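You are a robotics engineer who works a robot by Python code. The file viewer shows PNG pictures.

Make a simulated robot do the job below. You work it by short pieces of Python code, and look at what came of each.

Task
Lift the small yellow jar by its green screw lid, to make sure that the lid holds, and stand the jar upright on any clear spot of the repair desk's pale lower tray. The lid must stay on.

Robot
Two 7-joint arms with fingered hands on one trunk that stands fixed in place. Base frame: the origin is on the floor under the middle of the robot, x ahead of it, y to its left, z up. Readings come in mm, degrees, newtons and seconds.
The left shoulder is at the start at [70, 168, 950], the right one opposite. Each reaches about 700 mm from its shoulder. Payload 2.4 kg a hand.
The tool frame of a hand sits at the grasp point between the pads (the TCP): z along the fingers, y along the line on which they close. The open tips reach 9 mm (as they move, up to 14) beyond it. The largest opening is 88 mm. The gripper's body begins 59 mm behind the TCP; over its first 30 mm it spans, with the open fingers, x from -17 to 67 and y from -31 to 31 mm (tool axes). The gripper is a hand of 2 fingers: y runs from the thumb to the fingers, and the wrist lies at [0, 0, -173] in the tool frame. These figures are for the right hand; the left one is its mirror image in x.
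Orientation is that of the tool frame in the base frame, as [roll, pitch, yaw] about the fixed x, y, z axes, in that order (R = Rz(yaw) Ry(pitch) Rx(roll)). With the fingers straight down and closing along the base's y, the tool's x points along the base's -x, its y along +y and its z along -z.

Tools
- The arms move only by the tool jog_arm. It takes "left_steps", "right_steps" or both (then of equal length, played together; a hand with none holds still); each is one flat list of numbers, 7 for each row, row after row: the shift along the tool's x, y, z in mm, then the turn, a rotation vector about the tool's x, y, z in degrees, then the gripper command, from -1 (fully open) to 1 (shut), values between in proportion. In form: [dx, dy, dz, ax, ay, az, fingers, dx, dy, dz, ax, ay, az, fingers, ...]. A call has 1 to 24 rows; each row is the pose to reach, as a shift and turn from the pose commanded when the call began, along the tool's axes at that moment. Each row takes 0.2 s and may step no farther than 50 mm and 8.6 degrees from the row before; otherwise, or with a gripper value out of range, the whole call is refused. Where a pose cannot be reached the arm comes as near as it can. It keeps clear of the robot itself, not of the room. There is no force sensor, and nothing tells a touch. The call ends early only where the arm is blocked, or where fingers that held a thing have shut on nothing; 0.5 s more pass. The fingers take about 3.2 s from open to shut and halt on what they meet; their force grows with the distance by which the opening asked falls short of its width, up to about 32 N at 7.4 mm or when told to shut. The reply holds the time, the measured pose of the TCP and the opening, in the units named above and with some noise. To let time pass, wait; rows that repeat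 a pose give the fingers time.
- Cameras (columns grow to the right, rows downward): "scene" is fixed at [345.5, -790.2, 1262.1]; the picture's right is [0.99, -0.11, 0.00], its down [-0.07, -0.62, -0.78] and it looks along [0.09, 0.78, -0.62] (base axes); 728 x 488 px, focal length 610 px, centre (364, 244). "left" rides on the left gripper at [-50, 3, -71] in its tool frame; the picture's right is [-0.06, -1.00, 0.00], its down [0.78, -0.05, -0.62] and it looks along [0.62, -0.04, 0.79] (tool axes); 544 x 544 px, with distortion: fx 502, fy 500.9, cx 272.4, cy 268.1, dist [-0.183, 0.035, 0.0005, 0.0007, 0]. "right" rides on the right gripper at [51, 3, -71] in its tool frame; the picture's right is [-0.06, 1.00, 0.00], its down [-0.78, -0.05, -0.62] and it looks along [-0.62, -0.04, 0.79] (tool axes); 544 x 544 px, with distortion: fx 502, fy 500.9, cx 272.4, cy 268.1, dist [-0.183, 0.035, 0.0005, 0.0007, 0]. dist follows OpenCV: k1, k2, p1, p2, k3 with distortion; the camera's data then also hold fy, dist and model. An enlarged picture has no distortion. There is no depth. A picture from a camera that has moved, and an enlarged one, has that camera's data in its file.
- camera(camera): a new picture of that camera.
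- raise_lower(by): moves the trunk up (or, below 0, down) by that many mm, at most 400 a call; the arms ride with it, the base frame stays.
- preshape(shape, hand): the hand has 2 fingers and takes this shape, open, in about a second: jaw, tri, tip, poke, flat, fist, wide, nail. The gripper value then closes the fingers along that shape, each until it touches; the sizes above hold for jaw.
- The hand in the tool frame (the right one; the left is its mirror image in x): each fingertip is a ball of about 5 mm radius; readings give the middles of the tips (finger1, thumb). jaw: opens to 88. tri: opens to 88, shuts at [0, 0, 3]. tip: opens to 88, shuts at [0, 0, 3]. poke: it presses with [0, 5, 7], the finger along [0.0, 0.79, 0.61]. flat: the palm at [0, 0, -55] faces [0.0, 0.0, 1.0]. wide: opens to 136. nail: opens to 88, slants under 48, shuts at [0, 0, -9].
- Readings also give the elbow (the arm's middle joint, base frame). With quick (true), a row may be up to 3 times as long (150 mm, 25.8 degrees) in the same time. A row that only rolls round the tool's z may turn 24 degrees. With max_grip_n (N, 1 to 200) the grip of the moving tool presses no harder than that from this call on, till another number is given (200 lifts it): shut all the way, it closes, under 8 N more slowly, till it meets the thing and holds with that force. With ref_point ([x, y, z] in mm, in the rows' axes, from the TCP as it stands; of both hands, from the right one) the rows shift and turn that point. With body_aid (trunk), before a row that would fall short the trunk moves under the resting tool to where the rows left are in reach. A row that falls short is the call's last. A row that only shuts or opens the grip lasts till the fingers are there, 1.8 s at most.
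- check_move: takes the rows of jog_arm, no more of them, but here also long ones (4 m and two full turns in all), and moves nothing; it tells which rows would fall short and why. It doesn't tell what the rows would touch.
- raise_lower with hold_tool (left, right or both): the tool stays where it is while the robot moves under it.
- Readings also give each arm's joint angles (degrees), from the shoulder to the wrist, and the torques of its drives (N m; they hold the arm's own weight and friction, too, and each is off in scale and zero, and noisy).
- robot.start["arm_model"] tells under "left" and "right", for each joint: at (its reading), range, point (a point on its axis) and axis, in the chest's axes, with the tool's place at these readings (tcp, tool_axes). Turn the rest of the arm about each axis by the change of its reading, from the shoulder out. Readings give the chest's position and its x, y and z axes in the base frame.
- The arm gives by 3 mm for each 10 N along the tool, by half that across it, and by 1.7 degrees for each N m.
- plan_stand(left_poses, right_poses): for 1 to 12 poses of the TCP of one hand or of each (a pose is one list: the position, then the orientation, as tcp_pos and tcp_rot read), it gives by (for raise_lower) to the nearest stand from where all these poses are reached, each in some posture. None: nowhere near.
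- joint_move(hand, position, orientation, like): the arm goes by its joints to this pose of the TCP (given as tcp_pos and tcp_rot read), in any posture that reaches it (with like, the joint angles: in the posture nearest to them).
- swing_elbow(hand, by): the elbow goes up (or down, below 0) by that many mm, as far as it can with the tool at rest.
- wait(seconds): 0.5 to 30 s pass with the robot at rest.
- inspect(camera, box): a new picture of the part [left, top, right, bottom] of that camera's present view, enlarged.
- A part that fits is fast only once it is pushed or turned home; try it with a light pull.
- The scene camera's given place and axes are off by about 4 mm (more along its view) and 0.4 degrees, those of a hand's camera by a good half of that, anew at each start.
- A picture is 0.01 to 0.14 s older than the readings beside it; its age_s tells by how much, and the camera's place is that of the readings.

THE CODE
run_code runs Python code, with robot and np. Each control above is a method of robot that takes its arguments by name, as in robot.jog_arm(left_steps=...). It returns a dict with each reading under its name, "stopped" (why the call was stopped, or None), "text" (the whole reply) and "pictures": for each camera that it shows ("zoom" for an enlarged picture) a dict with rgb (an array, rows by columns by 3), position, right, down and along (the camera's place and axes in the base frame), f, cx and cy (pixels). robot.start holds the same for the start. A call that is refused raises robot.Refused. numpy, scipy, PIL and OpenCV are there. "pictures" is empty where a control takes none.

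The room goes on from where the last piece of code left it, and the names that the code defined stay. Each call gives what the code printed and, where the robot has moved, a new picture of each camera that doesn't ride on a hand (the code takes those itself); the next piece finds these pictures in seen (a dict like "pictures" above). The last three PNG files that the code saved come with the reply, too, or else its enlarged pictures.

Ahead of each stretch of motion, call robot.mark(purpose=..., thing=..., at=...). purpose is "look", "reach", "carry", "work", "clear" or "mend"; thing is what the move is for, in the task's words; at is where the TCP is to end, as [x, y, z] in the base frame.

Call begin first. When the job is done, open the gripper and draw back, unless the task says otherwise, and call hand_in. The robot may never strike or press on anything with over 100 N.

Request:
begin()

```text
The code runs in /workdir/runs/start0.
time: 0.0
left_tcp_pos: [402.8, 34.8, 1011.6]
left_tcp_rot: [179.9, -0.1, -180.0]
left_gripper_width: 87.8
left_shape: jaw
left_fingertips: [[0.2, 48.9, 3.0], [-0.4, -49.7, 2.8]]
left_joint angles: [127.2, 20.3, -75.1, 82.8, -66.9, 115.2, -19.0]
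left_joint torques: [9.01, -0.01, 4.53, -0.35, -0.07, -0.04, 0.05]
left_elbow: [301.9, 239.0, 1070.9]
right_tcp_pos: [289.4, -261.4, 1004.7]
right_tcp_rot: [-180.0, -0.1, 180.0]
right_gripper_width: 88.1
right_shape: jaw
right_fingertips: [[0.0, 48.6, 3.1], [-0.1, -48.8, 3.6]]
right_joint angles: [168.4, 69.2, -114.2, 114.7, 127.9, -115.4, -40.8]
right_joint torques: [3.51, -5.63, 2.3, -1.74, 0.02, -0.05, -0.03]
right_elbow: [125.1, -410.8, 1058.3]
trunk travel left (down, up): [-183.0, 667.0]
chest position: [53.5, -0.9, 953.4]
chest axes: [[0.9792, 0.0, -0.2027], [0.0002, 1.0, 0.0011], [0.2027, -0.0011, 0.9792]]
at 0 s; pictures: scene
```

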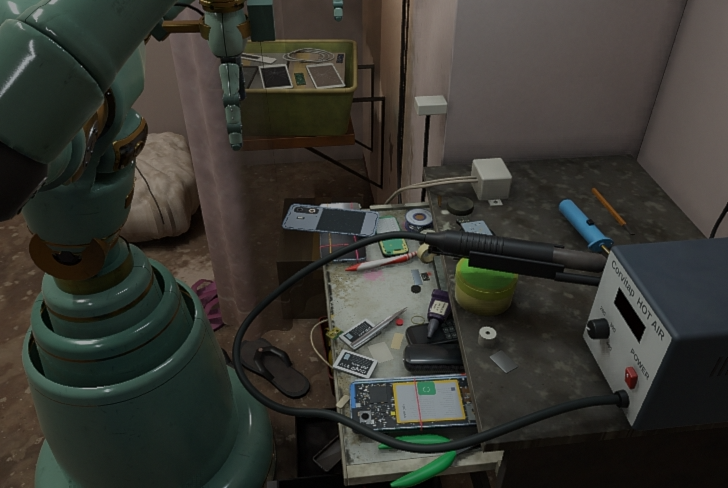

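```python
from PIL import Image
import json
print(robot.start.keys())
print(robot.start['arm_model'])
def save(p,n): Image.fromarray(np.asarray(p['rgb']).astype(np.uint8)).save(n)
r=robot.inspect(camera='scene',box=[300,180,620,400]); Z=r['pictures']['zoom']; save(Z,'z.png')
print({k:v for k,v in Z.items() if k!='rgb'})
L0=robot.camera(camera='left')['pictures']['left']; save(L0,'l.png')
R0=robot.camera(camera='right')['pictures']['right']; save(R0,'r.png')
print({k:v for k,v in L0.items() if k!='rgb'})
print({k:v for k,v in R0.items() if k!='rgb'})
S0=robot.start['pictures']['scene']
print({k:v for k,v in S0.items() if k!='rgb'})
```

```text
dict_keys(['stopped', 'text', 'time', 'left_tcp_pos', 'left_tcp_rot', 'left_gripper_width', 'left_shape', 'left_fingertips', 'left_joint angles', 'left_joint torques', 'left_elbow', 'right_tcp_pos', 'right_tcp_rot', 'right_gripper_width', 'right_shape', 'right_fingertips', 'right_joint angles', 'right_joint torques', 'right_elbow', 'trunk travel left (down, up)', 'chest position', 'chest axes', 'pictures', 'arm_model'])
{'left': {'at': [127.23, 20.29, -75.06, 82.79, -66.93, 115.17, -19.02], 'range': [[-66.0, 170.0], [-23.0, 147.0], [-147.0, 147.0], [2.0, 144.0], [-164.0, 164.0], [-115.0, 115.0], [-172.0, 172.0]], 'point': [[16.4, 104.7, -0.2], [16.4, 168.8, -0.3], [76.9, 197.0, 45.9], [220.8, 237.8, 165.0], [256.9, 182.1, 217.3], [291.1, 37.0, 298.4], [302.4, 36.9, 244.5]], 'axis': [[-0.0002, -1.0, 0.001], [-0.6079, 0.001, 0.794], [-0.7448, -0.3472, -0.5699], [0.6583, -0.2426, -0.7126], [-0.2017, 0.8551, -0.4775], [0.9252, 0.3264, 0.1937], [-0.2052, 0.0008, 0.9787]], 'slides': [False, False, False, False, False, False, False], 'tcp': [326.6, 36.8, 129.0], 'tool_axes': [[-0.9787, -0.0005, -0.2052], [-0.0004, 1.0, -0.0009], [0.2052,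 -0.0008, -0.9787]]}, 'right': {'at': [168.35, 69.22, -114.23, 114.67, 127.88, -115.41, -40.85], 'range': [[-66.0, 170.0], [-23.0, 147.0], [-147.0, 147.0], [2.0, 144.0], [-164.0, 164.0], [-115.0, 115.0], [-172.0, 172.0]], 'point': [[16.4, -102.7, 0.0], [16.4, -166.8, 0.1], [22.1, -242.6, 28.3], [51.0, -410.6, 115.0], [98.5, -375.5, 175.5], [181.6, -259.3, 267.1], [192.9, -259.5, 213.3]], 'axis': [[-0.0002, -1.0, 0.001], [0.9802, -0.0004, -0.1982], [0.0701, -0.9346, 0.3487], [-0.8178, 0.1463, 0.5567], [0.4899, 0.6847, 0.5396], [0.7406, -0.6534, 0.1568], [0.2052, -0.0022, -0.9787]], 'slides': [False, False, False, False, False, False, False], 'tcp': [217.1, -259.7, 97.7], 'tool_axes': [[-0.9787, -0.0009, -0.2052], [-0.0004, 1.0, -0.0024], [0.2052, -0.0022, -0.9787]]}}
{'position': array([ 345.5, -790.2, 1262.1]), 'right': array([ 0.9934, -0.1148,  0.    ]), 'down': array([-0.0716, -0.6192, -0.7819]), 'along': array([ 0.0898,  0.7768, -0.6234]), 'f': 1353.1, 'cx': 151.1, 'cy': 142.0, 'age_s': 0.05}
{'position': array([ 453.5,   37.2, 1083.8]), 'right': array([ 0.0624, -0.9981, -0.0015]), 'down': array([-0.7838, -0.05  ,  0.619 ]), 'along': array([-0.6178, -0.0375, -0.7855]), 'f': 502.0, 'cx': 272.4, 'cy': 268.1, 'fy': 500.9, 'dist': array([-0.183 ,  0.035 ,  0.0005,  0.0007,  0.    ]), 'model': 'radial', 'age_s': 0.026}
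{'position': array([ 239.6, -257.3, 1075.1]), 'right': array([0.0601, 0.9982, 0.0011]), 'down': array([ 0.7848, -0.0479,  0.6178]), 'along': array([ 0.6168, -0.0363, -0.7863]), 'f': 502.0, 'cx': 272.4, 'cy': 268.1, 'fy': 500.9, 'dist': array([-0.183 ,  0.035 ,  0.0005,  0.0007,  0.    ]), 'model': 'radial', 'age_s': 0.033}
{'position': array([ 345.5, -790.2, 1262.1]), 'right': array([ 0.9934, -0.1148,  0.    ]), 'down': array([-0.0716, -0.6192, -0.7819]), 'along': array([ 0.0898,  0.7768, -0.6234]), 'f': 610.0, 'cx': 364.0, 'cy': 244.0, 'age_s': 0.05}
at 0 s; pictures: z.png, l.png, r.png
```

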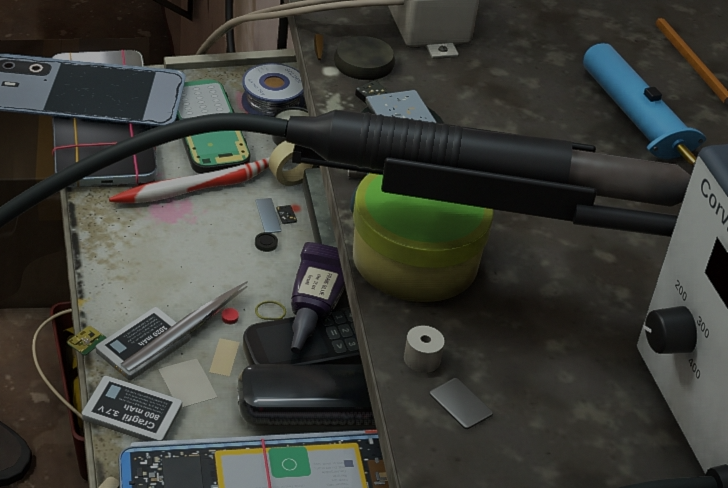

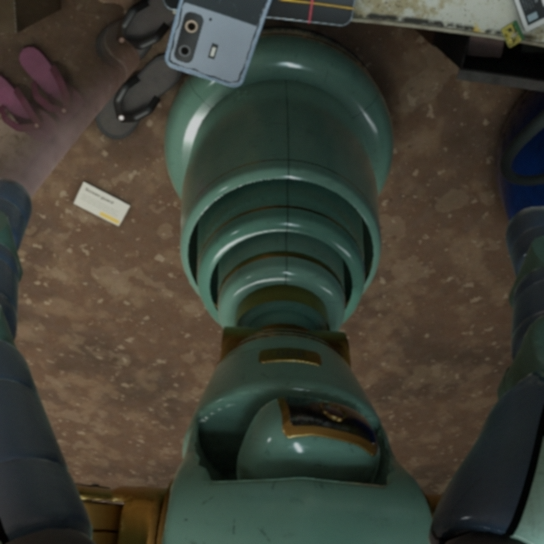

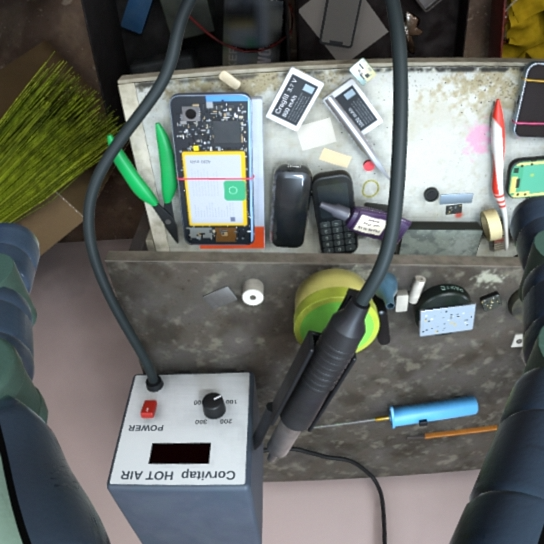

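```python
Z1=robot.inspect(camera='scene',box=[425,220,565,320])['pictures']['zoom']; save(Z1,'z1.png')
Z2=robot.inspect(camera='right',box=[250,230,450,430])['pictures']['zoom']; save(Z2,'z2.png')
Z3=robot.inspect(camera='right',box=[300,40,544,284])['pictures']['zoom']; save(Z3,'z3.png')
for z in (Z1,Z2,Z3): print({k:v for k,v in z.items() if k!='rgb'}, z['rgb'].shape)
```

```text
{'position': array([ 345.5, -790.2, 1262.1]), 'right': array([ 0.9934, -0.1148,  0.    ]), 'down': array([-0.0716, -0.6192, -0.7819]), 'along': array([ 0.0898,  0.7768, -0.6234]), 'f': 2976.9, 'cx': -275.3, 'cy': 117.1, 'age_s': 0.05} (488, 728, 3)
{'position': array([ 239.6, -257.3, 1075.1]), 'right': array([0.0601, 0.9982, 0.0011]), 'down': array([ 0.7848, -0.0479,  0.6178]), 'along': array([ 0.6168, -0.0363, -0.7863]), 'f': 1308.9, 'cx': 59.9, 'cy': 102.0, 'age_s': 0.033} (544, 544, 3)
{'position': array([ 239.6, -257.3, 1075.1]), 'right': array([0.0601, 0.9982, 0.0011]), 'down': array([ 0.7848, -0.0479,  0.6178]), 'along': array([ 0.6168, -0.0363, -0.7863]), 'f': 997.9, 'cx': -55.0, 'cy': 507.7, 'age_s': 0.033} (544, 544, 3)
at 0 s; pictures: z1.png, z2.png, z3.png
```

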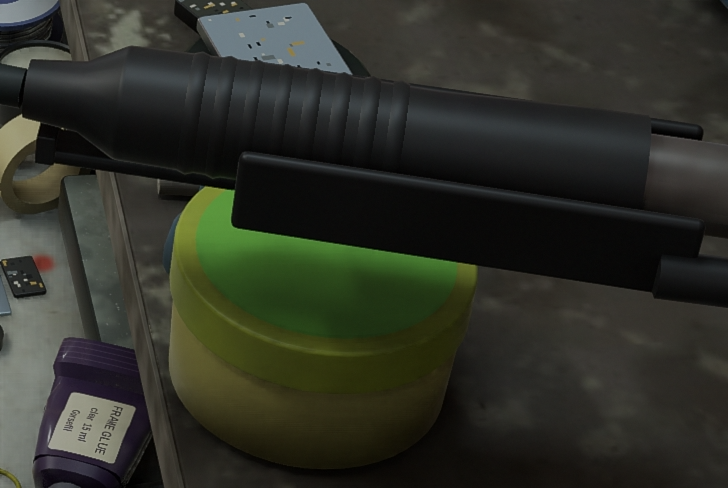

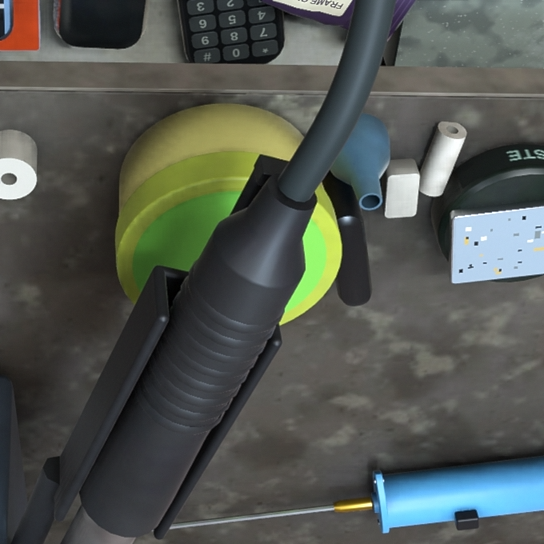

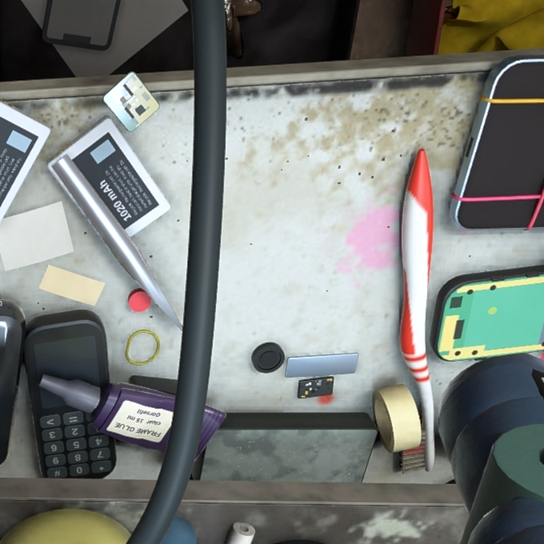

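```python
import cv2
from scipy.spatial.transform import Rotation as Rot
def ray(p,u,v):
    if 'dist' in p and p.get('dist') is not None:
        K=np.array([[p['f'],0,p['cx']],[0,p['fy'],p['cy']],[0,0,1.]])
        x,y=cv2.undistortPointsIter(np.array([[[u,v]]],float),K,np.array(p['dist']),None,None,(3,100,1e-9))[0,0]
    else: x=(u-p['cx'])/p['f']; y=(v-p['cy'])/p['f']
    d=np.array(p['along'])+x*np.array(p['right'])+y*np.array(p['down'])
    return np.array(p['position'],float),d/np.linalg.norm(d)
def proj(p,X):
    X=np.atleast_2d(X)-np.array(p['position'])
    z=X@p['along']; x=X@p['right']/z; y=X@p['down']/z
    if p.get('dist') is not None:
        k1,k2,p1,p2,k3=p['dist']; r2=x*x+y*y; s=1+k1*r2+k2*r2*r2
        x,y=x*s+2*p1*x*y+p2*(r2+2*x*x), y*s+p1*(r2+2*y*y)+2*p2*x*y
    return np.stack([p['f']*x+p['cx'],p.get('fy',p['f'])*y+p['cy']],1)
def tri(*obs):
    A=np.zeros((3,3));b=np.zeros(3);rs=[ray(*o) for o in obs]
    for o,d in rs:
        M=np.eye(3)-np.outer(d,d);A+=M;b+=M@o
    X=np.linalg.solve(A,b)
    return X.round(1),[round(float(np.linalg.norm(np.cross(X-o,d))),1) for o,d in rs]
def onz(p,u,v,z):
    o,d=ray(p,u,v); return (o+d*(z-o[2])/d[2]).round(1)
print('roll top',tri((Z,426,338),(Z2,9,179)))
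print('red cap',tri((Z,230,314),(Z3,139,300)))
print('black cap',tri((Z,266,240),(Z3,267,357)))
print('ring',tri((Z,270,310),(Z3,142,347)))
print('brush end',tri((Z,110,198),(Z3,422,149)))
print('glue tip',tri((Z,296,348),(Z3,41,381)))
print('wand rear',tri((Z1,27,86),(Z2,296,196)))
print('wand front',tri((Z1,650,165),(Z2,112,520)))
print('cradle near top corner',tri((Z1,243,155),(Z2,160,268)))
print('cradle near front top corner',tri((Z1,700,222),(Z2,62,517)))
print('cradle far front top corner',tri((Z1,700,128),(Z2,160,537)))
print('cradle rear',tri((Z1,38,160),(Z2,260,156)))
print('pcb corner',tri((Z1,197,17),(Z2,452,212)),tri((Z1,305,3),(R0,473,330)),tri((Z1,197,17),(R0,475,304)))
print('power',tri((S0,631,377),(R0,148,409)))
print('knob',tri((S0,592,329),(R0,212,402)))
print('cable entry',tri((S0,621,398),(R0,153,385)))
```

```text
roll top (array([ 556. , -295.2,  714.1]), [1.3, 1.3])
red cap (array([ 470. , -174.3,  619.3]), [1.3, 1.3])
black cap (array([ 506.5, -106.1,  619.2]), [1.4, 1.4])
ring (array([ 497.7, -170.9,  616.7]), [1.7, 1.7])
brush end (array([402. , -51.7, 621.3]), [1.3, 1.3])
glue tip (array([ 503. , -224.5,  636.9]), [1.5, 1.5])
wand rear (array([ 491.7, -206.1,  798.6]), [2.3, 2.3])
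wand front (array([ 632.5, -263.5,  806.5]), [2.3, 2.3])
cradle near top corner (array([ 534.4, -241.7,  792.9]), [5.5, 5.5])
cradle near front top corner (array([ 639. , -280.8,  801.3]), [1.3, 1.3])
cradle far front top corner (array([ 652.1, -246.6,  801.8]), [1.5, 1.5])
cradle rear (array([ 493.9, -213.5,  779.2]), [1.5, 1.5])
pcb corner (array([ 549.9, -141.9,  759. ]), [6.6, 6.6]) (array([610.4, -72.8, 718. ]), [2.9, 2.9]) (array([574.8, -77.4, 718. ]), [1.9, 1.9])
power (array([ 668.4, -415.2,  759.6]), [0.6, 0.6])
knob (array([ 656.2, -344.8,  760.1]), [1.4, 1.4])
cable entry (array([ 667.1, -415.6,  726.7]), [1.7, 1.7])
at 0 s; pictures: none, as the robot has not moved
```

```python
from scipy.optimize import least_squares
from PIL import ImageDraw
# green disc points
g1=[(197,240),(203,272),(230,305),(275,329),(330,339),(385,334),(425,316),(450,287),(458,265),(202,212),(220,193)]
g2=[(132,262),(137,237),(155,213),(183,197),(215,191),(238,192),(138,287),(318,215),(326,245),(321,272),(303,297)]
for z in (735,740,745,750,755):
    out=[]
    for p,g in ((Z1,g1),(Z2,g2)):
        P=np.array([onz(p,u,v,z)[:2] for u,v in g])
        s=least_squares(lambda q:np.linalg.norm(P-q[:2],axis=1)-q[2],[*P.mean(0),30]); out.append((s.x.round(1),np.abs(s.fun).max().round(1)))
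    print(z,out)
print('shield',tri((Z,430,391),(R0,205,294)),tri((Z,456,377),(R0,228,286)),tri((Z,492,414),(R0,237,301)),tri((Z,467,428),(R0,214,309)))
Z4=robot.inspect(camera='scene',box=[215,190,515,470])['pictures']['zoom']; save(Z4,'z4.png')
Image.fromarray(R0['rgb']).resize((1088,1088),Image.LANCZOS).save('r2.png')
Z5=robot.inspect(camera='right',box=[330,245,440,355])['pictures']['zoom']; save(Z5,'z5.png')
```

```text
735 [(array([ 574.7, -209.5,   34.7]), np.float64(0.8)), (array([ 583.5, -216. ,   35.5]), np.float64(2.0))]
740 [(array([ 572.6, -215. ,   34.3]), np.float64(0.9)), (array([ 578.4, -216.6,   35. ]), np.float64(2.0))]
745 [(array([ 570.4, -220.6,   34. ]), np.float64(0.8)), (array([ 573.4, -217.2,   34.5]), np.float64(2.0))]
750 [(array([ 568.2, -226. ,   33.7]), np.float64(0.8)), (array([ 568.3, -217.8,   33.9]), np.float64(1.9))]
755 [(array([ 566. , -231.5,   33.3]), np.float64(0.9)), (array([ 563.2, -218.4,   33.4]), np.float64(1.9))]
shield (array([ 544.4, -338.8,  720.6]), [0.3, 0.3]) (array([ 562.6, -318.1,  698.7]), [6.5, 6.5]) (array([ 594.1, -317.4,  673.1]), [2.9, 2.9]) (array([ 573.3, -340. ,  698.3]), [9.2, 9.2])
at 0 s; pictures: z4.png, r2.png, z5.png
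```

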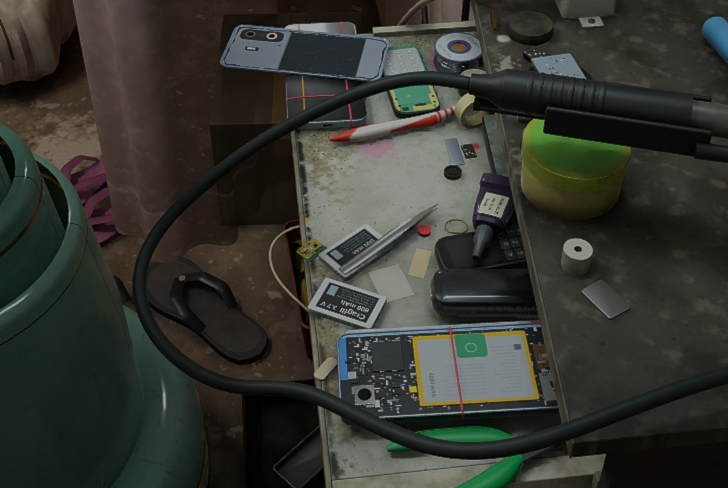

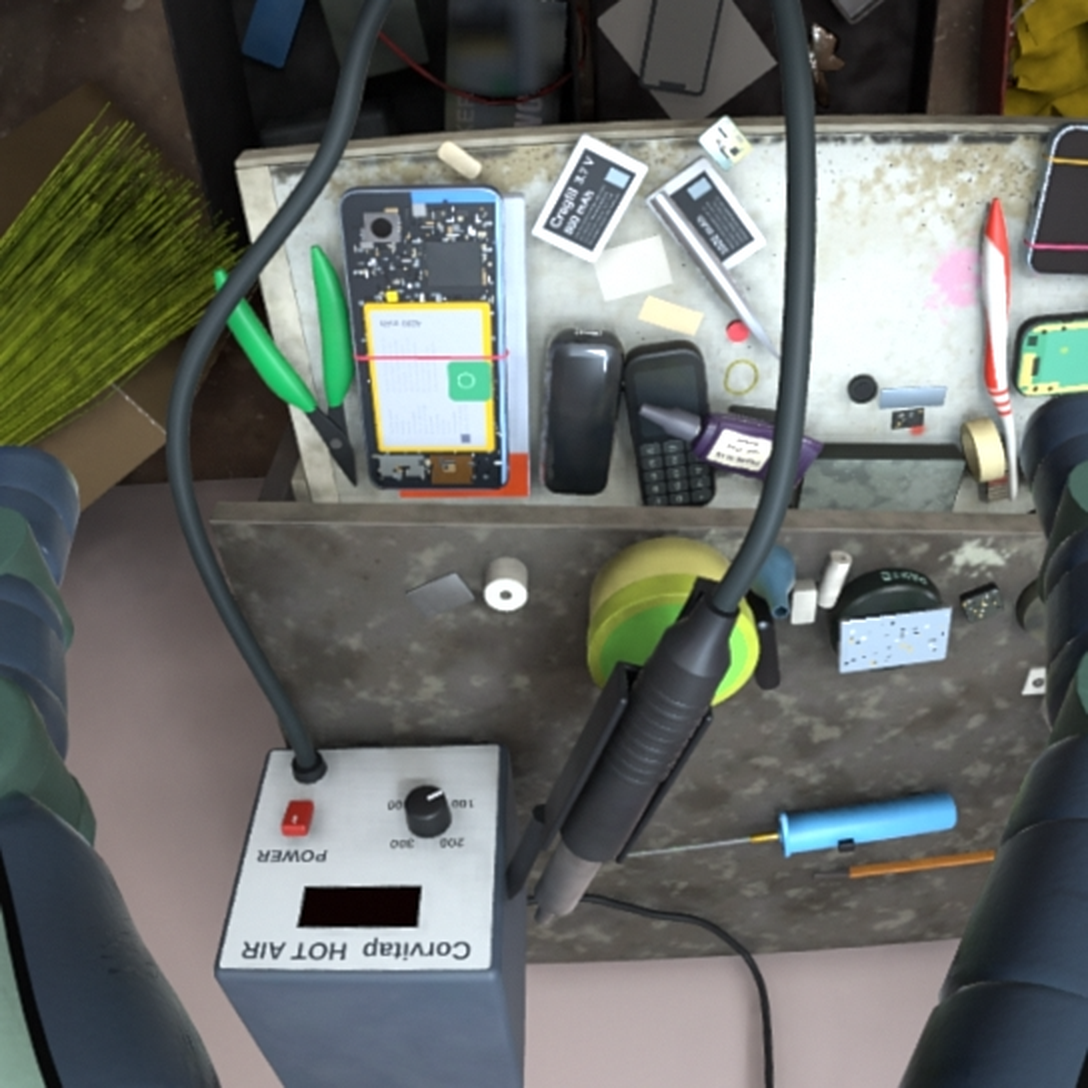

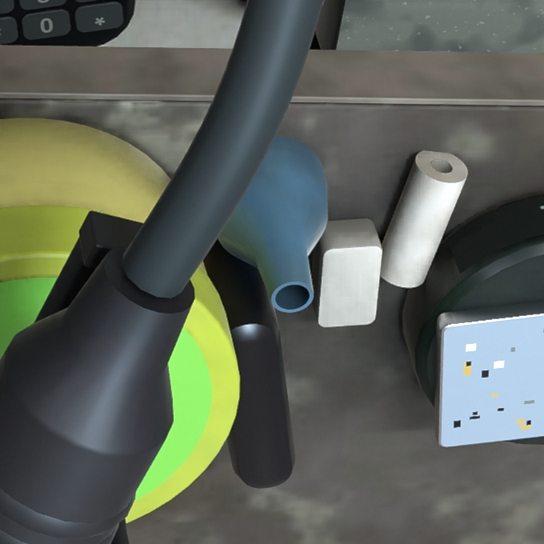

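```python
Z6=robot.inspect(camera='scene',box=[130,0,370,160])['pictures']['zoom']; 
im=(np.clip((Z6['rgb']/255.)**0.6,0,1)*255).astype(np.uint8); Image.fromarray(im).save('z6.png')
Z7=robot.inspect(camera='scene',box=[400,190,520,270])['pictures']['zoom']; 
im=(np.clip((Z7['rgb']/255.)**0.55,0,1)*255).astype(np.uint8); Image.fromarray(im).save('z7.png')
im=(np.clip((Z1['rgb']/255.)**0.55,0,1)*255).astype(np.uint8); Image.fromarray(im).resize((1456,976),Image.LANCZOS).save('z1b.png')
def Rtool(head,tilt,flip=False):
    # tool z: heading head (deg), tilt from straight down; flip False: tool x points back/down (as start), True: forward/up
    h=np.radians(head);t=np.radians(tilt)
    z=np.array([np.cos(h)*np.sin(t),np.sin(h)*np.sin(t),-np.cos(t)])
    y=np.array([-np.sin(h),np.cos(h),0])*(-1 if flip else 1)
    return np.stack([np.cross(y,z),y,z],1)
def rpy(R): return Rot.from_matrix(R).as_euler('xyz',degrees=True)
for hand,flip in (('left',False),('right',True),('right',False)):
  for head in (-112,-90,-70,-50):
    for tilt in (30,45,60):
        R=Rtool(head,tilt,flip)
        poses=[[573,-218,736,*rpy(R)],[445,-110,655,*rpy(R)]]
        r=robot.plan_stand(**{hand+'_poses':[[float(x) for x in p] for p in poses]})
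        print(hand,flip,head,tilt,r['text'].replace('\n',' | ')[:200])
```

```text
left False -112 30 by: None
left False -112 45 by: None
left False -112 60 by: None
left False -90 30 by: None
left False -90 45 by: None
left False -90 60 by: None
left False -70 30 by: None
left False -70 45 by: None
left False -70 60 by: -100.0
left False -50 30 by: None
left False -50 45 by: -100.0
left False -50 60 by: -100.0
right True -112 30 by: None
right True -112 45 by: None
right True -112 60 by: None
right True -90 30 by: -100.0
right True -90 45 by: -100.0
right True -90 60 by: -100.0
right True -70 30 by: -100.0
right True -70 45 by: -100.0
right True -70 60 by: -100.0
right True -50 30 by: -100.0
right True -50 45 by: -100.0
right True -50 60 by: -100.0
right False -112 30 by: None
right False -112 45 by: None
right False -112 60 by: None
right False -90 30 by: -100.0
right False -90 45 by: -100.0
right False -90 60 by: -100.0
right False -70 30 by: -100.0
right False -70 45 by: -100.0
right False -70 60 by: -100.0
right False -50 30 by: -100.0
right False -50 45 by: -100.0
right False -50 60 by: -100.0
at 0 s; pictures: scene, z6.png, z7.png, z1b.png
```

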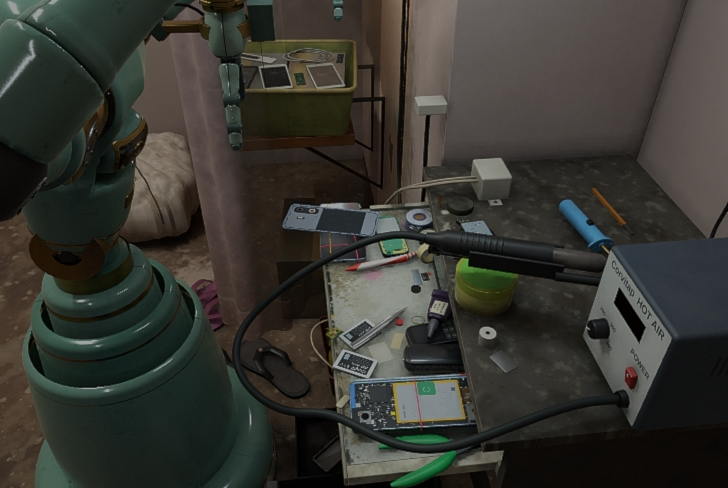

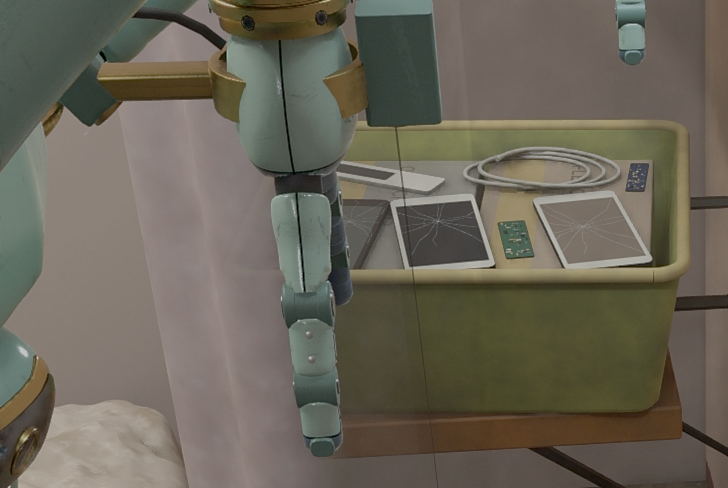

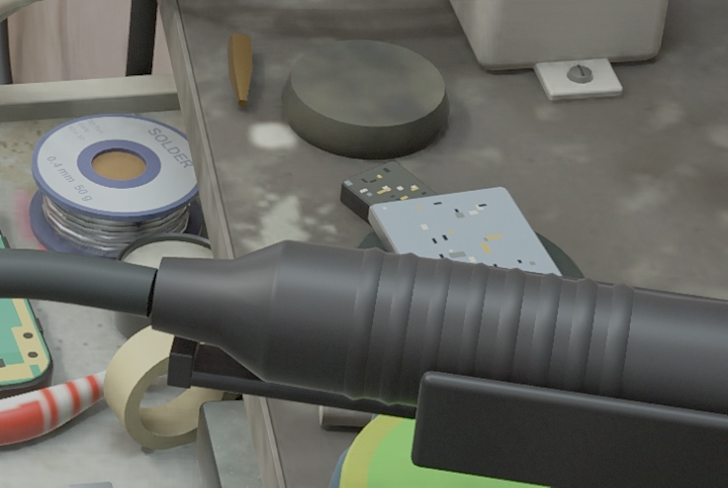

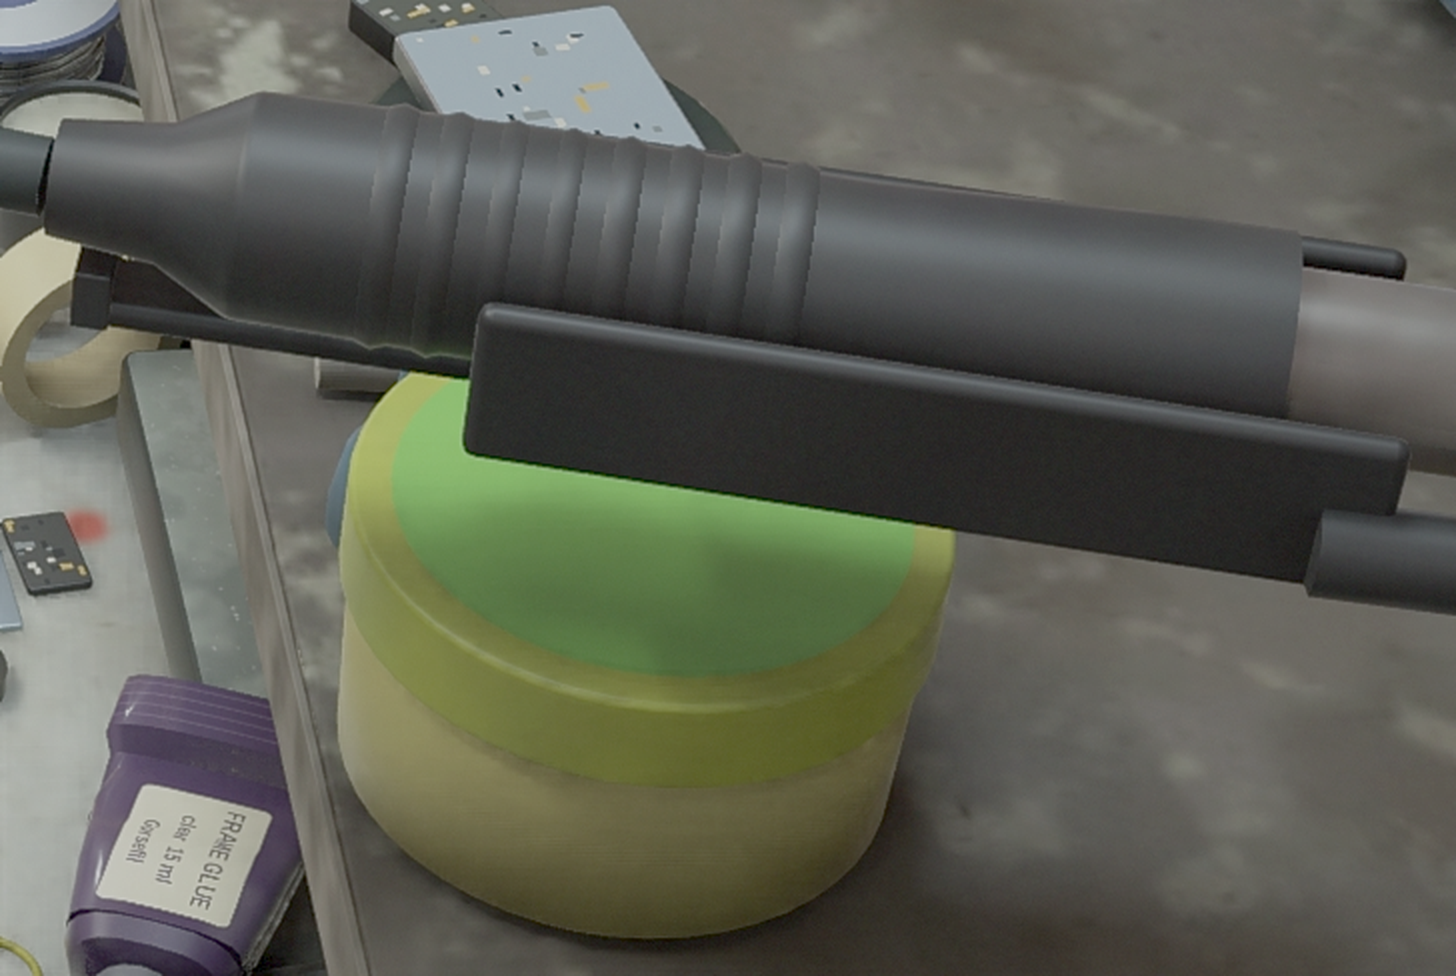

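```python
def ony(p,u,v,y):
    o,d=ray(p,u,v); return (o+d*(y-o[1])/d[1]).round(1)
T0=np.array(robot.start['right_tcp_pos'])
for n,(u,v,dy) in dict(tip=(322,447,-49),boxBL=(368,125,-15),boxBR=(440,125,-15),boxTL=(357,15,-15),boxTR=(434,15,-15),brk=(98,80,0),cam=(95,125,0),cam2=(62,100,0),bodyL=(236,120,0),bodyR=(357,120,0),ringL=(208,70,0),kn1L=(282,305,-48),kn1R=(333,305,-48),kn2L=(293,390,-50),kn2R=(338,390,-50),tipL=(304,440,-50),tipR=(341,440,-50)).items():
    print(n,(ony(Z6,u,v,T0[1]+dy)-T0).round(0))
# jar: outer lid top edge
zt=743
o1=[(350,480),(362,560),(420,630),(520,685),(640,712),(760,708),(860,675),(930,610),(953,550)]
P=np.array([onz(Z1,u/2,v/2,zt-1)[:2] for u,v in o1]); s=least_squares(lambda q:np.linalg.norm(P-q[:2],axis=1)-q[2],[*P.mean(0),30]);print('lid top',s.x,s.fun.round(1))
o2=[(342,590),(400,690),(500,753),(620,785),(740,786),(850,752),(915,690)]
o3=[(340,745),(380,820),(460,890),(560,928),(660,938),(760,920),(840,872),(885,800)]
for z in (732,728,724):
    P=np.array([onz(Z1,u/2,v/2,z)[:2] for u,v in o2]); s=least_squares(lambda q:np.linalg.norm(P-q[:2],axis=1)-q[2],[*P.mean(0),30]);print('lid bot',z,s.x)
for z in (702,698,694,690):
    P=np.array([onz(Z1,u/2,v/2,z)[:2] for u,v in o3]); s=least_squares(lambda q:np.linalg.norm(P-q[:2],axis=1)-q[2],[*P.mean(0),30]);print('jar bot',z,s.x)
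o4=[(115,262),(122,285),(135,303),(283,324),(315,302),(335,272),(341,245),(335,212)]
P=np.array([onz(Z2,u,v,zt-1)[:2] for u,v in o4]); s=least_squares(lambda q:np.linalg.norm(P-q[:2],axis=1)-q[2],[*P.mean(0),30]);print('lid top R',s.x,s.fun.round(1))
o5=[(121,170),(135,143),(165,118),(200,106),(230,103),(265,111),(295,130)]
for z in (702,698,694,690):
    P=np.array([onz(Z2,u,v,z)[:2] for u,v in o5]); s=least_squares(lambda q:np.linalg.norm(P-q[:2],axis=1)-q[2],[*P.mean(0),30]);print('jar bot R',z,s.x)
# cable
cs=np.array([(468,82),(440,78),(410,79),(380,85),(350,94),(320,108),(290,123),(260,141),(230,162),(200,185),(175,210),(155,238),(143,265),(140,290),(146,318),(162,345),(190,368),(220,383),(255,388),(290,390),(320,398),(350,412),(385,430),(420,443),(460,451),(500,449),(540,440),(580,427),(620,413),(670,396),(720,382)],float)
from scipy.interpolate import splprep,splev
tck,_=splprep(cs.T,s=10); cd=np.array(splev(np.linspace(0,1,800),tck)).T
cab=[]
for seg,pts in ((slice(0,330),[(735,585),(760,545),(780,490),(792,420),(797,340),(800,260),(800,180),(797,100),(789,10)]),(slice(350,800),[(374,10),(352,70),(335,140),(300,200),(250,265),(205,335),(182,400),(180,470),(198,550),(232,625),(272,695)])):
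    for u,v in pts:
        best=min(((tri((Z4,*c),(R0,u/2,v/2))) for c in cd[seg][::2]),key=lambda t:t[1][0]+(100 if not 600<t[0][2]<850 else 0))
        print((u,v),best); cab.append(best[0])
for z in (694,698): print('desk edge',onz(Z2,0,91,z),onz(Z2,540,96,z),onz(Z1,75,0,z),onz(Z1,185,487,z))
for z in (720,735,750): print('blue top',onz(Z5,292,297,z),'base',onz(Z5,275,185,697), proj(Z1,onz(Z5,292,297,z))*2)
```

```text
tip [ -1. -49.  -9.]
boxBL [ 20. -15.  71.]
boxBR [ 40. -15.  70.]
boxTL [ 21. -15. 101.]
boxTR [ 41. -15. 100.]
brk [-53.   0.  82.]
cam [-56.   0.  69.]
cam2 [-63.   0.  76.]
bodyL [-17.   0.  69.]
bodyR [16.  0. 68.]
ringL [-23.   0.  83.]
kn1L [ -6. -48.  35.]
kn1R [  8. -48.  34.]
kn2L [ -7. -50.  10.]
kn2R [  6. -50.   9.]
tipL [ -6. -50.  -6.]
tipR [  5. -50.  -7.]
lid top [ 570.75736115 -218.76781299   39.41937604] [-0.8  0.3  0.6  0.3 -0.1 -0.4 -0.4 -0.2  0.7]
lid bot 732 [ 569.7691648  -222.24191382   39.07089731]
lid bot 728 [ 571.48231503 -217.94104504   39.409477  ]
lid bot 724 [ 573.17304429 -213.65417678   39.69933644]
jar bot 702 [ 570.51348652 -221.24282177   36.70822484]
jar bot 698 [ 572.13249637 -217.13700105   37.02724603]
jar bot 694 [ 573.72241704 -213.15925693   37.21815629]
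jar bot 690 [ 575.33318104 -209.00493059   37.55921817]
lid top R [ 575.29030153 -216.67319501   40.45383708] [ 0.3 -0.3 -0.4  1.1  0.  -1.  -0.8  1.1]
jar bot R 702 [ 572.91711004 -217.4525947    36.35993626]
jar bot R 698 [ 576.59574654 -216.9797478    36.84735426]
jar bot R 694 [ 580.20277282 -216.59309216   37.25812102]
jar bot R 690 [ 583.65134366 -216.17562527   37.54357961]
(735, 585) (array([ 488. , -200.8,  793.7]), [0.2, 0.2])
(760, 545) (array([ 470.1, -192.5,  792.4]), [0.1, 0.1])
(780, 490) (array([ 449.6, -185.9,  787.7]), [0.3, 0.3])
(792, 420) (array([ 425.1, -182.2,  780.4]), [0.3, 0.3])
(797, 340) (array([ 399.1, -180.6,  770.1]), [0.0, 0.0])
(800, 260) (array([ 375.4, -178.6,  756.7]), [0.1, 0.1])
(800, 180) (array([ 352.2, -176.9,  741.1]), [0.4, 0.4])
(797, 100) (array([ 330. , -175.3,  723.9]), [0.5, 0.5])
(789, 10) (array([ 302.4, -174.8,  701. ]), [0.3, 0.3])
(374, 10) (array([ 303.2, -329.9,  643.8]), [0.2, 0.2])
(352, 70) (array([ 325.2, -340.8,  651.5]), [0.1, 0.1])
(335, 140) (array([ 352.1, -351.2,  657. ]), [0.3, 0.3])
(300, 200) (array([ 374.5, -368.8,  664.2]), [0.2, 0.2])
(250, 265) (array([ 398.8, -393.7,  672.9]), [0.1, 0.1])
(205, 335) (array([ 425.2, -417.8,  683.3]), [0.0, 0.0])
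(182, 400) (array([ 451. , -432.3,  694.1]), [0.0, 0.0])
(180, 470) (array([ 481.4, -438.6,  704.6]), [0.1, 0.1])
(198, 550) (array([ 520. , -437.5,  715.4]), [0.0, 0.0])
(232, 625) (array([ 562.5, -430.1,  722.4]), [0.2, 0.2])
(272, 695) (array([ 607.6, -421.2,  724.3]), [2.4, 2.4])
desk edge [ 532.1 -296.6  694. ] [546.5 -97.8 694. ] [546.3 -35.2 694. ] [ 530.4 -252.4  694. ]
desk edge [ 529.  -296.2  698. ] [543.3 -99.5 698. ] [544.9 -40.5 698. ] [ 529.1 -256.2  698. ]
blue top [ 571.5 -162.7  720. ] base [ 561.3 -162.8  697. ] [[522.83456018 368.93877234]]
blue top [ 557.4 -166.7  735. ] base [ 561.3 -162.8  697. ] [[443.58976    312.17764738]]
blue top [ 543.4 -170.7  750. ] base [ 561.3 -162.8  697. ] [[362.39940226 253.46008177]]
at 0 s; pictures: none, as the robot has not moved
```

```python
print('near wall rear top',tri((Z1,243,155),(Z2,164,319)))
print('near wall rear bot',tri((Z1,233,226),(Z2,155,267)))
print('near wall front top',tri((Z1,700,222),(Z2,62,517)))
print('rear stop near bot',tri((Z1,36,162),(Z2,259,155)),'top',tri((Z1,37,139),(Z2,254,168)))
for z in (790,795,800): print('far wall rear top',onz(Z2,279,340,z),'rear stop far',onz(Z5,140,221,z-18))
wd=np.array([0.926,-0.378,0.055]);wd/=np.linalg.norm(wd); wl=np.array([0.378,0.926,0]); wu=np.cross(wd,wl)
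W0=np.array([492,-205.,797])
for X in [tri((Z1,243,155),(Z2,164,319))[0],tri((Z1,233,226),(Z2,155,267))[0],tri((Z1,700,222),(Z2,62,517))[0],[652.1,-246.6,801.8],tri((Z1,36,162),(Z2,259,155))[0],[632.5,-263.5,806.5],onz(Z2,279,340,797)]:
    d=np.array(X)-W0; print(np.round([d@wd,d@wl,d@wu],1))
for hand,flip in (('right',True),('right',False)):
  for head in (20,45,68):
    for tilt in (50,65,80):
        R=Rtool(head,tilt,flip);R2=Rtool(max(head,45),tilt,flip)
        poses=[[573,-218,736,*rpy(R)],[445,-110,655,*rpy(R2)]]
        r=robot.plan_stand(**{hand+'_poses':[[float(x) for x in p] for p in poses]})
        print(hand,flip,head,tilt,r['text'].replace('\n',' | ')[:200])
Z8=robot.inspect(camera='right',box=[0,200,200,544])['pictures']['zoom']; save(Z8,'z8.png')
```

```text
near wall rear top (array([ 537.3, -244. ,  802. ]), [1.8, 1.8])
near wall rear bot (array([ 536.9, -245.5,  780.4]), [1.8, 1.8])
near wall front top (array([ 639. , -280.8,  801.3]), [1.3, 1.3])
rear stop near bot (array([ 493.4, -213.9,  779.1]), [1.6, 1.6]) top (array([ 492.1, -216. ,  787.6]), [0.7, 0.7])
far wall rear top [ 565.2 -205.6  790. ] rear stop far [ 504.  -203.4  772. ]
far wall rear top [ 559.5 -206.5  795. ] rear stop far [ 499.6 -204.3  777. ]
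far wall rear top [ 553.8 -207.5  800. ] rear stop far [ 495.3 -205.2  782. ]
[ 56.9 -19.    1.9]
[ 55.9 -20.5 -19.7]
[164.7 -14.6  -4.8]
[164.   22.   -4.2]
[  3.7  -7.7 -18.1]
[152.5  -1.1   1.1]
[61.  22.9 -3.4]
right True 20 50 by: 0.0
right True 20 65 by: 0.0
right True 20 80 by: 0.0
right True 45 50 by: -100.0
right True 45 65 by: -100.0
right True 45 80 by: -100.0
right True 68 50 by: -100.0
right True 68 65 by: -100.0
right True 68 80 by: -100.0
right False 20 50 by: 0.0
right False 20 65 by: 0.0
right False 20 80 by: 0.0
right False 45 50 by: -100.0
right False 45 65 by: -100.0
right False 45 80 by: -100.0
right False 68 50 by: -100.0
right False 68 65 by: -100.0
right False 68 80 by: -100.0
at 0 s; pictures: scene, z8.png
```

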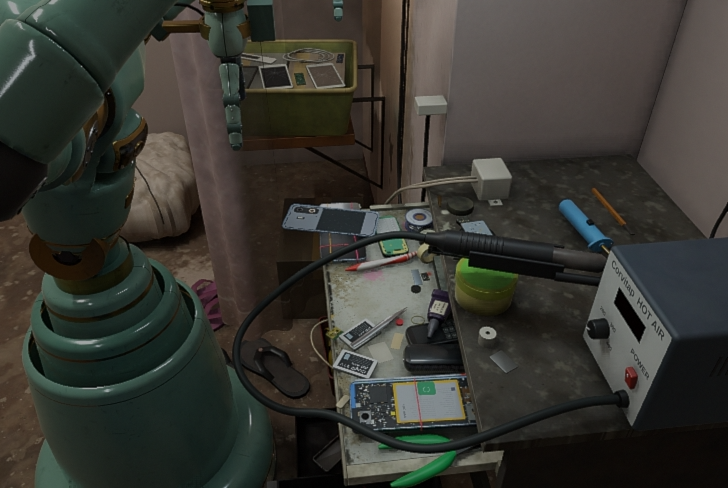

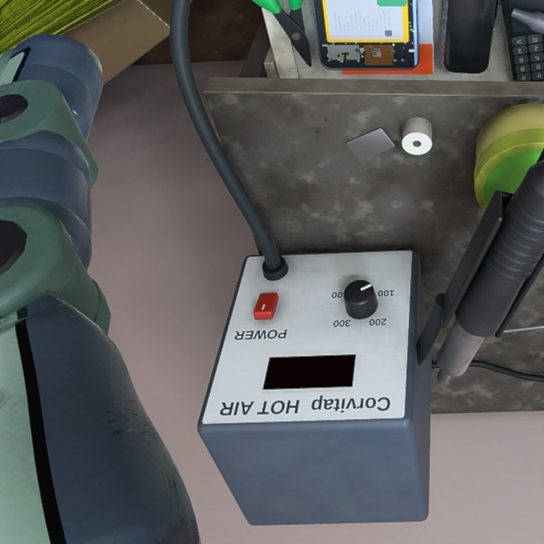

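```python
wd=np.array([0.935,-0.354,0]);wd/=np.linalg.norm(wd); wl=np.array([-wd[1],wd[0],0]); wu=np.array([0,0,1.])
W0=np.array([495,-207.,801]); WR=np.stack([wd,wl,wu],1)
def sbox(P,lo,hi):
    lo=np.array(lo,float);hi=np.array(hi,float);q=np.abs(P-(lo+hi)/2)-(hi-lo)/2
    return np.linalg.norm(np.maximum(q,0),axis=1)+np.minimum(q.max(1),0)
def scap(P,a,b,r):
    a=np.array(a,float);b=np.array(b,float);t=np.clip((P-a)@(b-a)/((b-a)@(b-a)+1e-9),0,1)
    return np.linalg.norm(P-a-t[:,None]*(b-a),axis=1)-r
def scyl(P,c,r,z0,z1):
    q=np.stack([np.linalg.norm(P[:,:2]-np.array(c),axis=1)-r,np.abs(P[:,2]-(z0+z1)/2)-(z1-z0)/2],1)
    return np.linalg.norm(np.maximum(q,0),axis=1)+np.minimum(q.max(1),0)
cable=[np.array([492,-205,799.])]+[c+[0,-1,3] for c in cab[1:9]]+[np.array([275,-195,670.]),np.array([265,-250,648.]),np.array([280,-305,640.])]+cab[9:]+[np.array([667,-415,727.])]
BOT=[562,-165,733]
def env(P):
    Q=(P-W0)@WR
    D={}
    D['wand']=np.minimum(scap(Q,[28,0,0],[220,0,0],16.5),scap(Q,[0,0,-1],[28,0,0],8))
    D['cradle']=np.minimum(sbox(Q,[51,-21,-22],[162,21,2]),sbox(Q,[-2,-9,-23],[162,9,-13]))
    D['cable']=np.min([scap(P,a,b,6) for a,b in zip(cable[:-1],cable[1:])],0)
    Pd=P.copy(); Pd[:,0]-=0.072*(P[:,1]+296)
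    D['desk']=sbox(Pd,[527,-440,680],[950,100,699])
    D['tray']=sbox(P,[365,-440,590],[600,90,616])
    D['bottle']=np.minimum(scyl(P,BOT[:2],13,699,719),scyl(P,BOT[:2],6,699,BOT[2]))
    D['roll']=scyl(P,[556,-295],9,699,715)
    D['tin']=scyl(P,[588,-100],33,699,720)
    D['small']=sbox(P,[550,-175,699],[630,-125,711])
    D['station']=sbox(P,[655,-440,699],[800,-300,850])
    D['trayitems']=sbox(P,[470,-400,615],[560,-135,645])
    D['phones']=sbox(P,[320,-35,615],[470,70,650])
    return D
def boxpts(lo,hi,s=6):
    g=[np.linspace(l,h,max(2,int((h-l)/s)+1)) for l,h in zip(lo,hi)]
    P=np.stack(np.meshgrid(*g,indexing='ij'),-1).reshape(-1,3)
    return P[((P==np.array(lo))|(P==np.array(hi))).any(1)]
def handmodel(side):
    parts={}
    F=[]
    for s in (1,-1):
        ch=[(49,3,5.5),(49,-12,7),(45,-36,8.5),(24,-64,10)]
        for a,b in zip(ch[:-1],ch[1:]):
            for t in np.linspace(0,1,7):
                y,z,r=np.array(a)*(1-t)+np.array(b)*t; F.append([0,s*y,z,r])
    parts['fing']=np.array(F)
    z0=lambda P:np.c_[P,np.zeros(len(P))]
    parts['body']=z0(boxpts([-17,-31,-91],[17,31,-57]))
    parts['cam']=z0(np.r_[boxpts([40,-14,-90],[67,20,-62]),boxpts([17,-8,-90],[50,12,-76])])
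    parts['box']=z0(boxpts([-42,-18,-105],[-17,18,-68]))
    parts['wrist']=np.array([[0,0,z,r] for z,r in ((-100,32),(-115,32),(-130,34),(-150,38),(-173,42))],float)
    if side=='left':
        for k in parts: parts[k][:,0]*=-1
    return parts
HM={s:handmodel(s) for s in ('left','right')}
def clear(side,p,R,n=3):
    out=[]
    for k,H in HM[side].items():
        P=H[:,:3]@R.T+p
        for e,d in env(P).items(): out.append((round(float((d-H[:,3]).min()),1),k,e))
    return sorted(out)[:n]
G=np.array([573,-217.5,737])
for side,flip,heads in (('right',False,(-100,-90,-80,-70,-60,20,45,68)),('left',False,(-80,-70,-60,-50)),('left',True,(-80,-70,-60,-50)),('right',True,(20,45,68))):
  for h in heads:
    res=[(clear(side,G,Rtool(h,t,flip)),t) for t in range(25,91,5)]
    b=max(res,key=lambda r:r[0][0][0]); print(side,flip,h,b[1],b[0],'lift15:',clear(side,G+[0,0,15],Rtool(h,b[1],flip),1))
```

```text
right False -100 45 [(13.5, 'cam', 'tin'), (16.5, 'box', 'cradle'), (18.8, 'box', 'wand')] lift15: [(10.7, 'fing', 'cradle')]
right False -90 45 [(13.5, 'cam', 'tin'), (13.9, 'box', 'cradle'), (14.3, 'fing', 'cradle')] lift15: [(4.3, 'fing', 'cradle')]
right False -80 45 [(8.6, 'fing', 'cradle'), (10.4, 'box', 'cradle'), (11.5, 'box', 'wand')] lift15: [(-2.3, 'fing', 'cradle')]
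right False -70 50 [(6.7, 'fing', 'cradle'), (7.0, 'cam', 'tin'), (10.1, 'body', 'wand')] lift15: [(-5.6, 'fing', 'cradle')]
right False -60 55 [(5.4, 'fing', 'cradle'), (7.9, 'body', 'wand'), (7.9, 'cam', 'small')] lift15: [(-6.1, 'fing', 'cradle')]
right False 20 90 [(-1.5, 'fing', 'bottle'), (3.9, 'box', 'cradle'), (10.7, 'cam', 'desk')] lift15: [(3.9, 'box', 'cradle')]
right False 45 70 [(2.3, 'cam', 'desk'), (3.5, 'box', 'wand'), (3.9, 'box', 'cradle')] lift15: [(-0.2, 'fing', 'cradle')]
right False 68 60 [(-0.0, 'cam', 'roll'), (1.5, 'body', 'cradle'), (1.8, 'box', 'cradle')] lift15: [(-4.5, 'fing', 'cradle')]
left False -80 60 [(15.3, 'box', 'tin'), (16.7, 'cam', 'cradle'), (17.7, 'fing', 'cradle')] lift15: [(5.4, 'fing', 'cradle')]
left False -70 60 [(12.9, 'cam', 'cradle'), (13.6, 'fing', 'cradle'), (15.5, 'cam', 'wand')] lift15: [(0.1, 'fing', 'cradle')]
left False -60 65 [(12.9, 'body', 'bottle'), (13.0, 'body', 'cradle'), (13.3, 'fing', 'cradle')] lift15: [(-0.3, 'fing', 'cradle')]
left False -50 70 [(7.5, 'body', 'cradle'), (9.7, 'body', 'bottle'), (9.7, 'cam', 'wand')] lift15: [(-0.2, 'fing', 'cradle')]
left True -80 45 [(8.6, 'fing', 'cradle'), (10.4, 'box', 'cradle'), (11.5, 'box', 'wand')] lift15: [(-2.3, 'fing', 'cradle')]
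left True -70 50 [(6.7, 'fing', 'cradle'), (10.1, 'body', 'wand'), (11.2, 'box', 'cradle')] lift15: [(-5.6, 'fing', 'cradle')]
left True -60 60 [(8.3, 'cam', 'small'), (9.4, 'fing', 'cradle'), (10.7, 'body', 'cradle')] lift15: [(-3.6, 'fing', 'cradle')]
left True -50 70 [(5.3, 'cam', 'desk'), (7.5, 'body', 'cradle'), (9.7, 'body', 'bottle')] lift15: [(-0.2, 'fing', 'cradle')]
right True 20 90 [(-2.0, 'cam', 'wand'), (-1.5, 'fing', 'bottle'), (3.1, 'cam', 'cradle')] lift15: [(-2.2, 'cam', 'wand')]
right True 45 80 [(5.9, 'cam', 'cradle'), (6.9, 'cam', 'wand'), (8.4, 'box', 'desk')] lift15: [(7.4, 'body', 'cradle')]
right True 68 70 [(3.2, 'cam', 'cradle'), (5.8, 'box', 'roll'), (6.6, 'cam', 'wand')] lift15: [(3.4, 'fing', 'cradle')]
at 0 s; pictures: none, as the robot has not moved
```

```python
def stand(hand,plist):
    r=robot.plan_stand(**{hand+'_poses':[[float(x) for x in [*p,*rpy(R)]] for p,R in plist]}); return r.get('by')
for hand,flip,tilts in (('left',False,(50,60,65)),('right',False,(40,45,50)),('right',True,(55,60))):
  for h in (-110,-100,-90,-80,-70):
    print(hand,flip,h,[(t,stand(hand,[(G,Rtool(h,t,flip))]),stand(hand,[([445,-110,655],Rtool(h,t,flip))])) for t in tilts])
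for x in (500,550,575,600,625,650,700): print(x,[ (z,stand('right',[([x+122,-168,z-122],Rtool(0,45))])) for z in (750,850,950)])
```

```text
left False -110 [(50, None, -100.0), (60, None, -100.0), (65, None, -100.0)]
left False -100 [(50, None, -100.0), (60, None, -100.0), (65, None, -100.0)]
left False -90 [(50, None, -100.0), (60, None, -100.0), (65, None, -100.0)]
left False -80 [(50, None, -100.0), (60, None, -100.0), (65, None, -100.0)]
left False -70 [(50, None, 0.0), (60, -100.0, 0.0), (65, -100.0, 0.0)]
right False -110 [(40, None, -100.0), (45, None, -100.0), (50, None, -100.0)]
right False -100 [(40, None, -100.0), (45, None, -100.0), (50, None, -100.0)]
right False -90 [(40, -100.0, -100.0), (45, -100.0, -100.0), (50, -100.0, -100.0)]
right False -80 [(40, -100.0, -100.0), (45, -100.0, -100.0), (50, -100.0, -100.0)]
right False -70 [(40, -100.0, 0.0), (45, -100.0, 0.0), (50, -100.0, 0.0)]
right True -110 [(55, None, -100.0), (60, None, -100.0)]
right True -100 [(55, None, -100.0), (60, None, -100.0)]
right True -90 [(55, -100.0, -100.0), (60, -100.0, -100.0)]
right True -80 [(55, -100.0, -100.0), (60, -100.0, -100.0)]
right True -70 [(55, -100.0, -100.0), (60, -100.0, -100.0)]
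500 [(750, -100.0), (850, -100.0), (950, -100.0)]
550 [(750, -100.0), (850, -100.0), (950, -100.0)]
575 [(750, -100.0), (850, -100.0), (950, -100.0)]
600 [(750, None), (850, None), (950, None)]
625 [(750, None), (850, None), (950, None)]
650 [(750, None), (850, None), (950, None)]
700 [(750, None), (850, None), (950, None)]
at 0 s; pictures: scene
```

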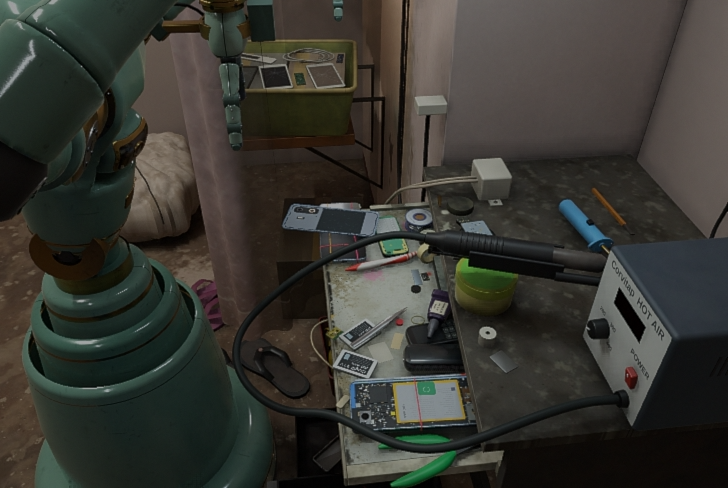

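```python
robot.mark(purpose='reach',thing='green screw lid of the small yellow jar',at=[573,-217.5,737])
r=robot.raise_lower(by=-100); print(r['text']); st=r
R1=robot.camera(camera='right')['pictures']['right']; Image.fromarray(R1['rgb']).resize((1088,1088),Image.LANCZOS).save('r1.png')
L1=robot.camera(camera='left')['pictures']['left']; save(L1,'l1.png')
c=proj(R1,[570,-165,715])[0]; print(c)
def zoom(cam,c,h):
    W,H=(728,488) if cam=='scene' else (544,544); hw=h*W/H
    l=int(np.clip(c[0]-hw,0,W-2*hw)); t=int(np.clip(c[1]-h,0,H-2*h))
    return robot.inspect(camera=cam,box=[l,t,int(l+2*hw),int(t+2*h)])['pictures']['zoom']
Z9=zoom('right',c,95); save(Z9,'z9.png')
```

```text
time: 1.8
left_tcp_pos: [402.1, 33.8, 913.1]
left_tcp_rot: [179.9, -0.1, -180.0]
left_gripper_width: 87.8
left_shape: jaw
left_fingertips: [[0.2, 48.9, 3.0], [-0.4, -49.7, 2.8]]
left_joint angles: [133.2, 21.9, -73.0, 88.7, -64.0, 115.4, -13.5]
left_joint torques: [8.25, -0.08, 4.26, -0.55, -0.16, -0.11, 0.03]
left_elbow: [321.5, 246.2, 968.8]
right_tcp_pos: [313.3, -262.6, 884.4]
right_tcp_rot: [-179.8, -4.6, -180.0]
right_gripper_width: 88.1
right_shape: jaw
right_fingertips: [[0.0, 48.6, 3.1], [0.4, -50.4, 2.8]]
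right_joint angles: [170.0, 69.5, -114.4, 115.3, 128.2, -115.7, -40.4]
right_joint torques: [3.36, -5.78, 2.22, -1.59, 0.01, 0.02, -0.03]
right_elbow: [156.5, -415.8, 949.8]
trunk travel left (down, up): [-83.0, 767.0]
chest position: [77.5, -1.8, 853.8]
chest axes: [[0.9548, 0.0003, -0.2971], [0.0, 1.0, 0.0011], [0.2971, -0.001, 0.9548]]
the right hand was carried 24.0 mm aside
[421.74539447 416.13650649]
at 2 s; pictures: scene, r1.png, l1.png, z9.png
```

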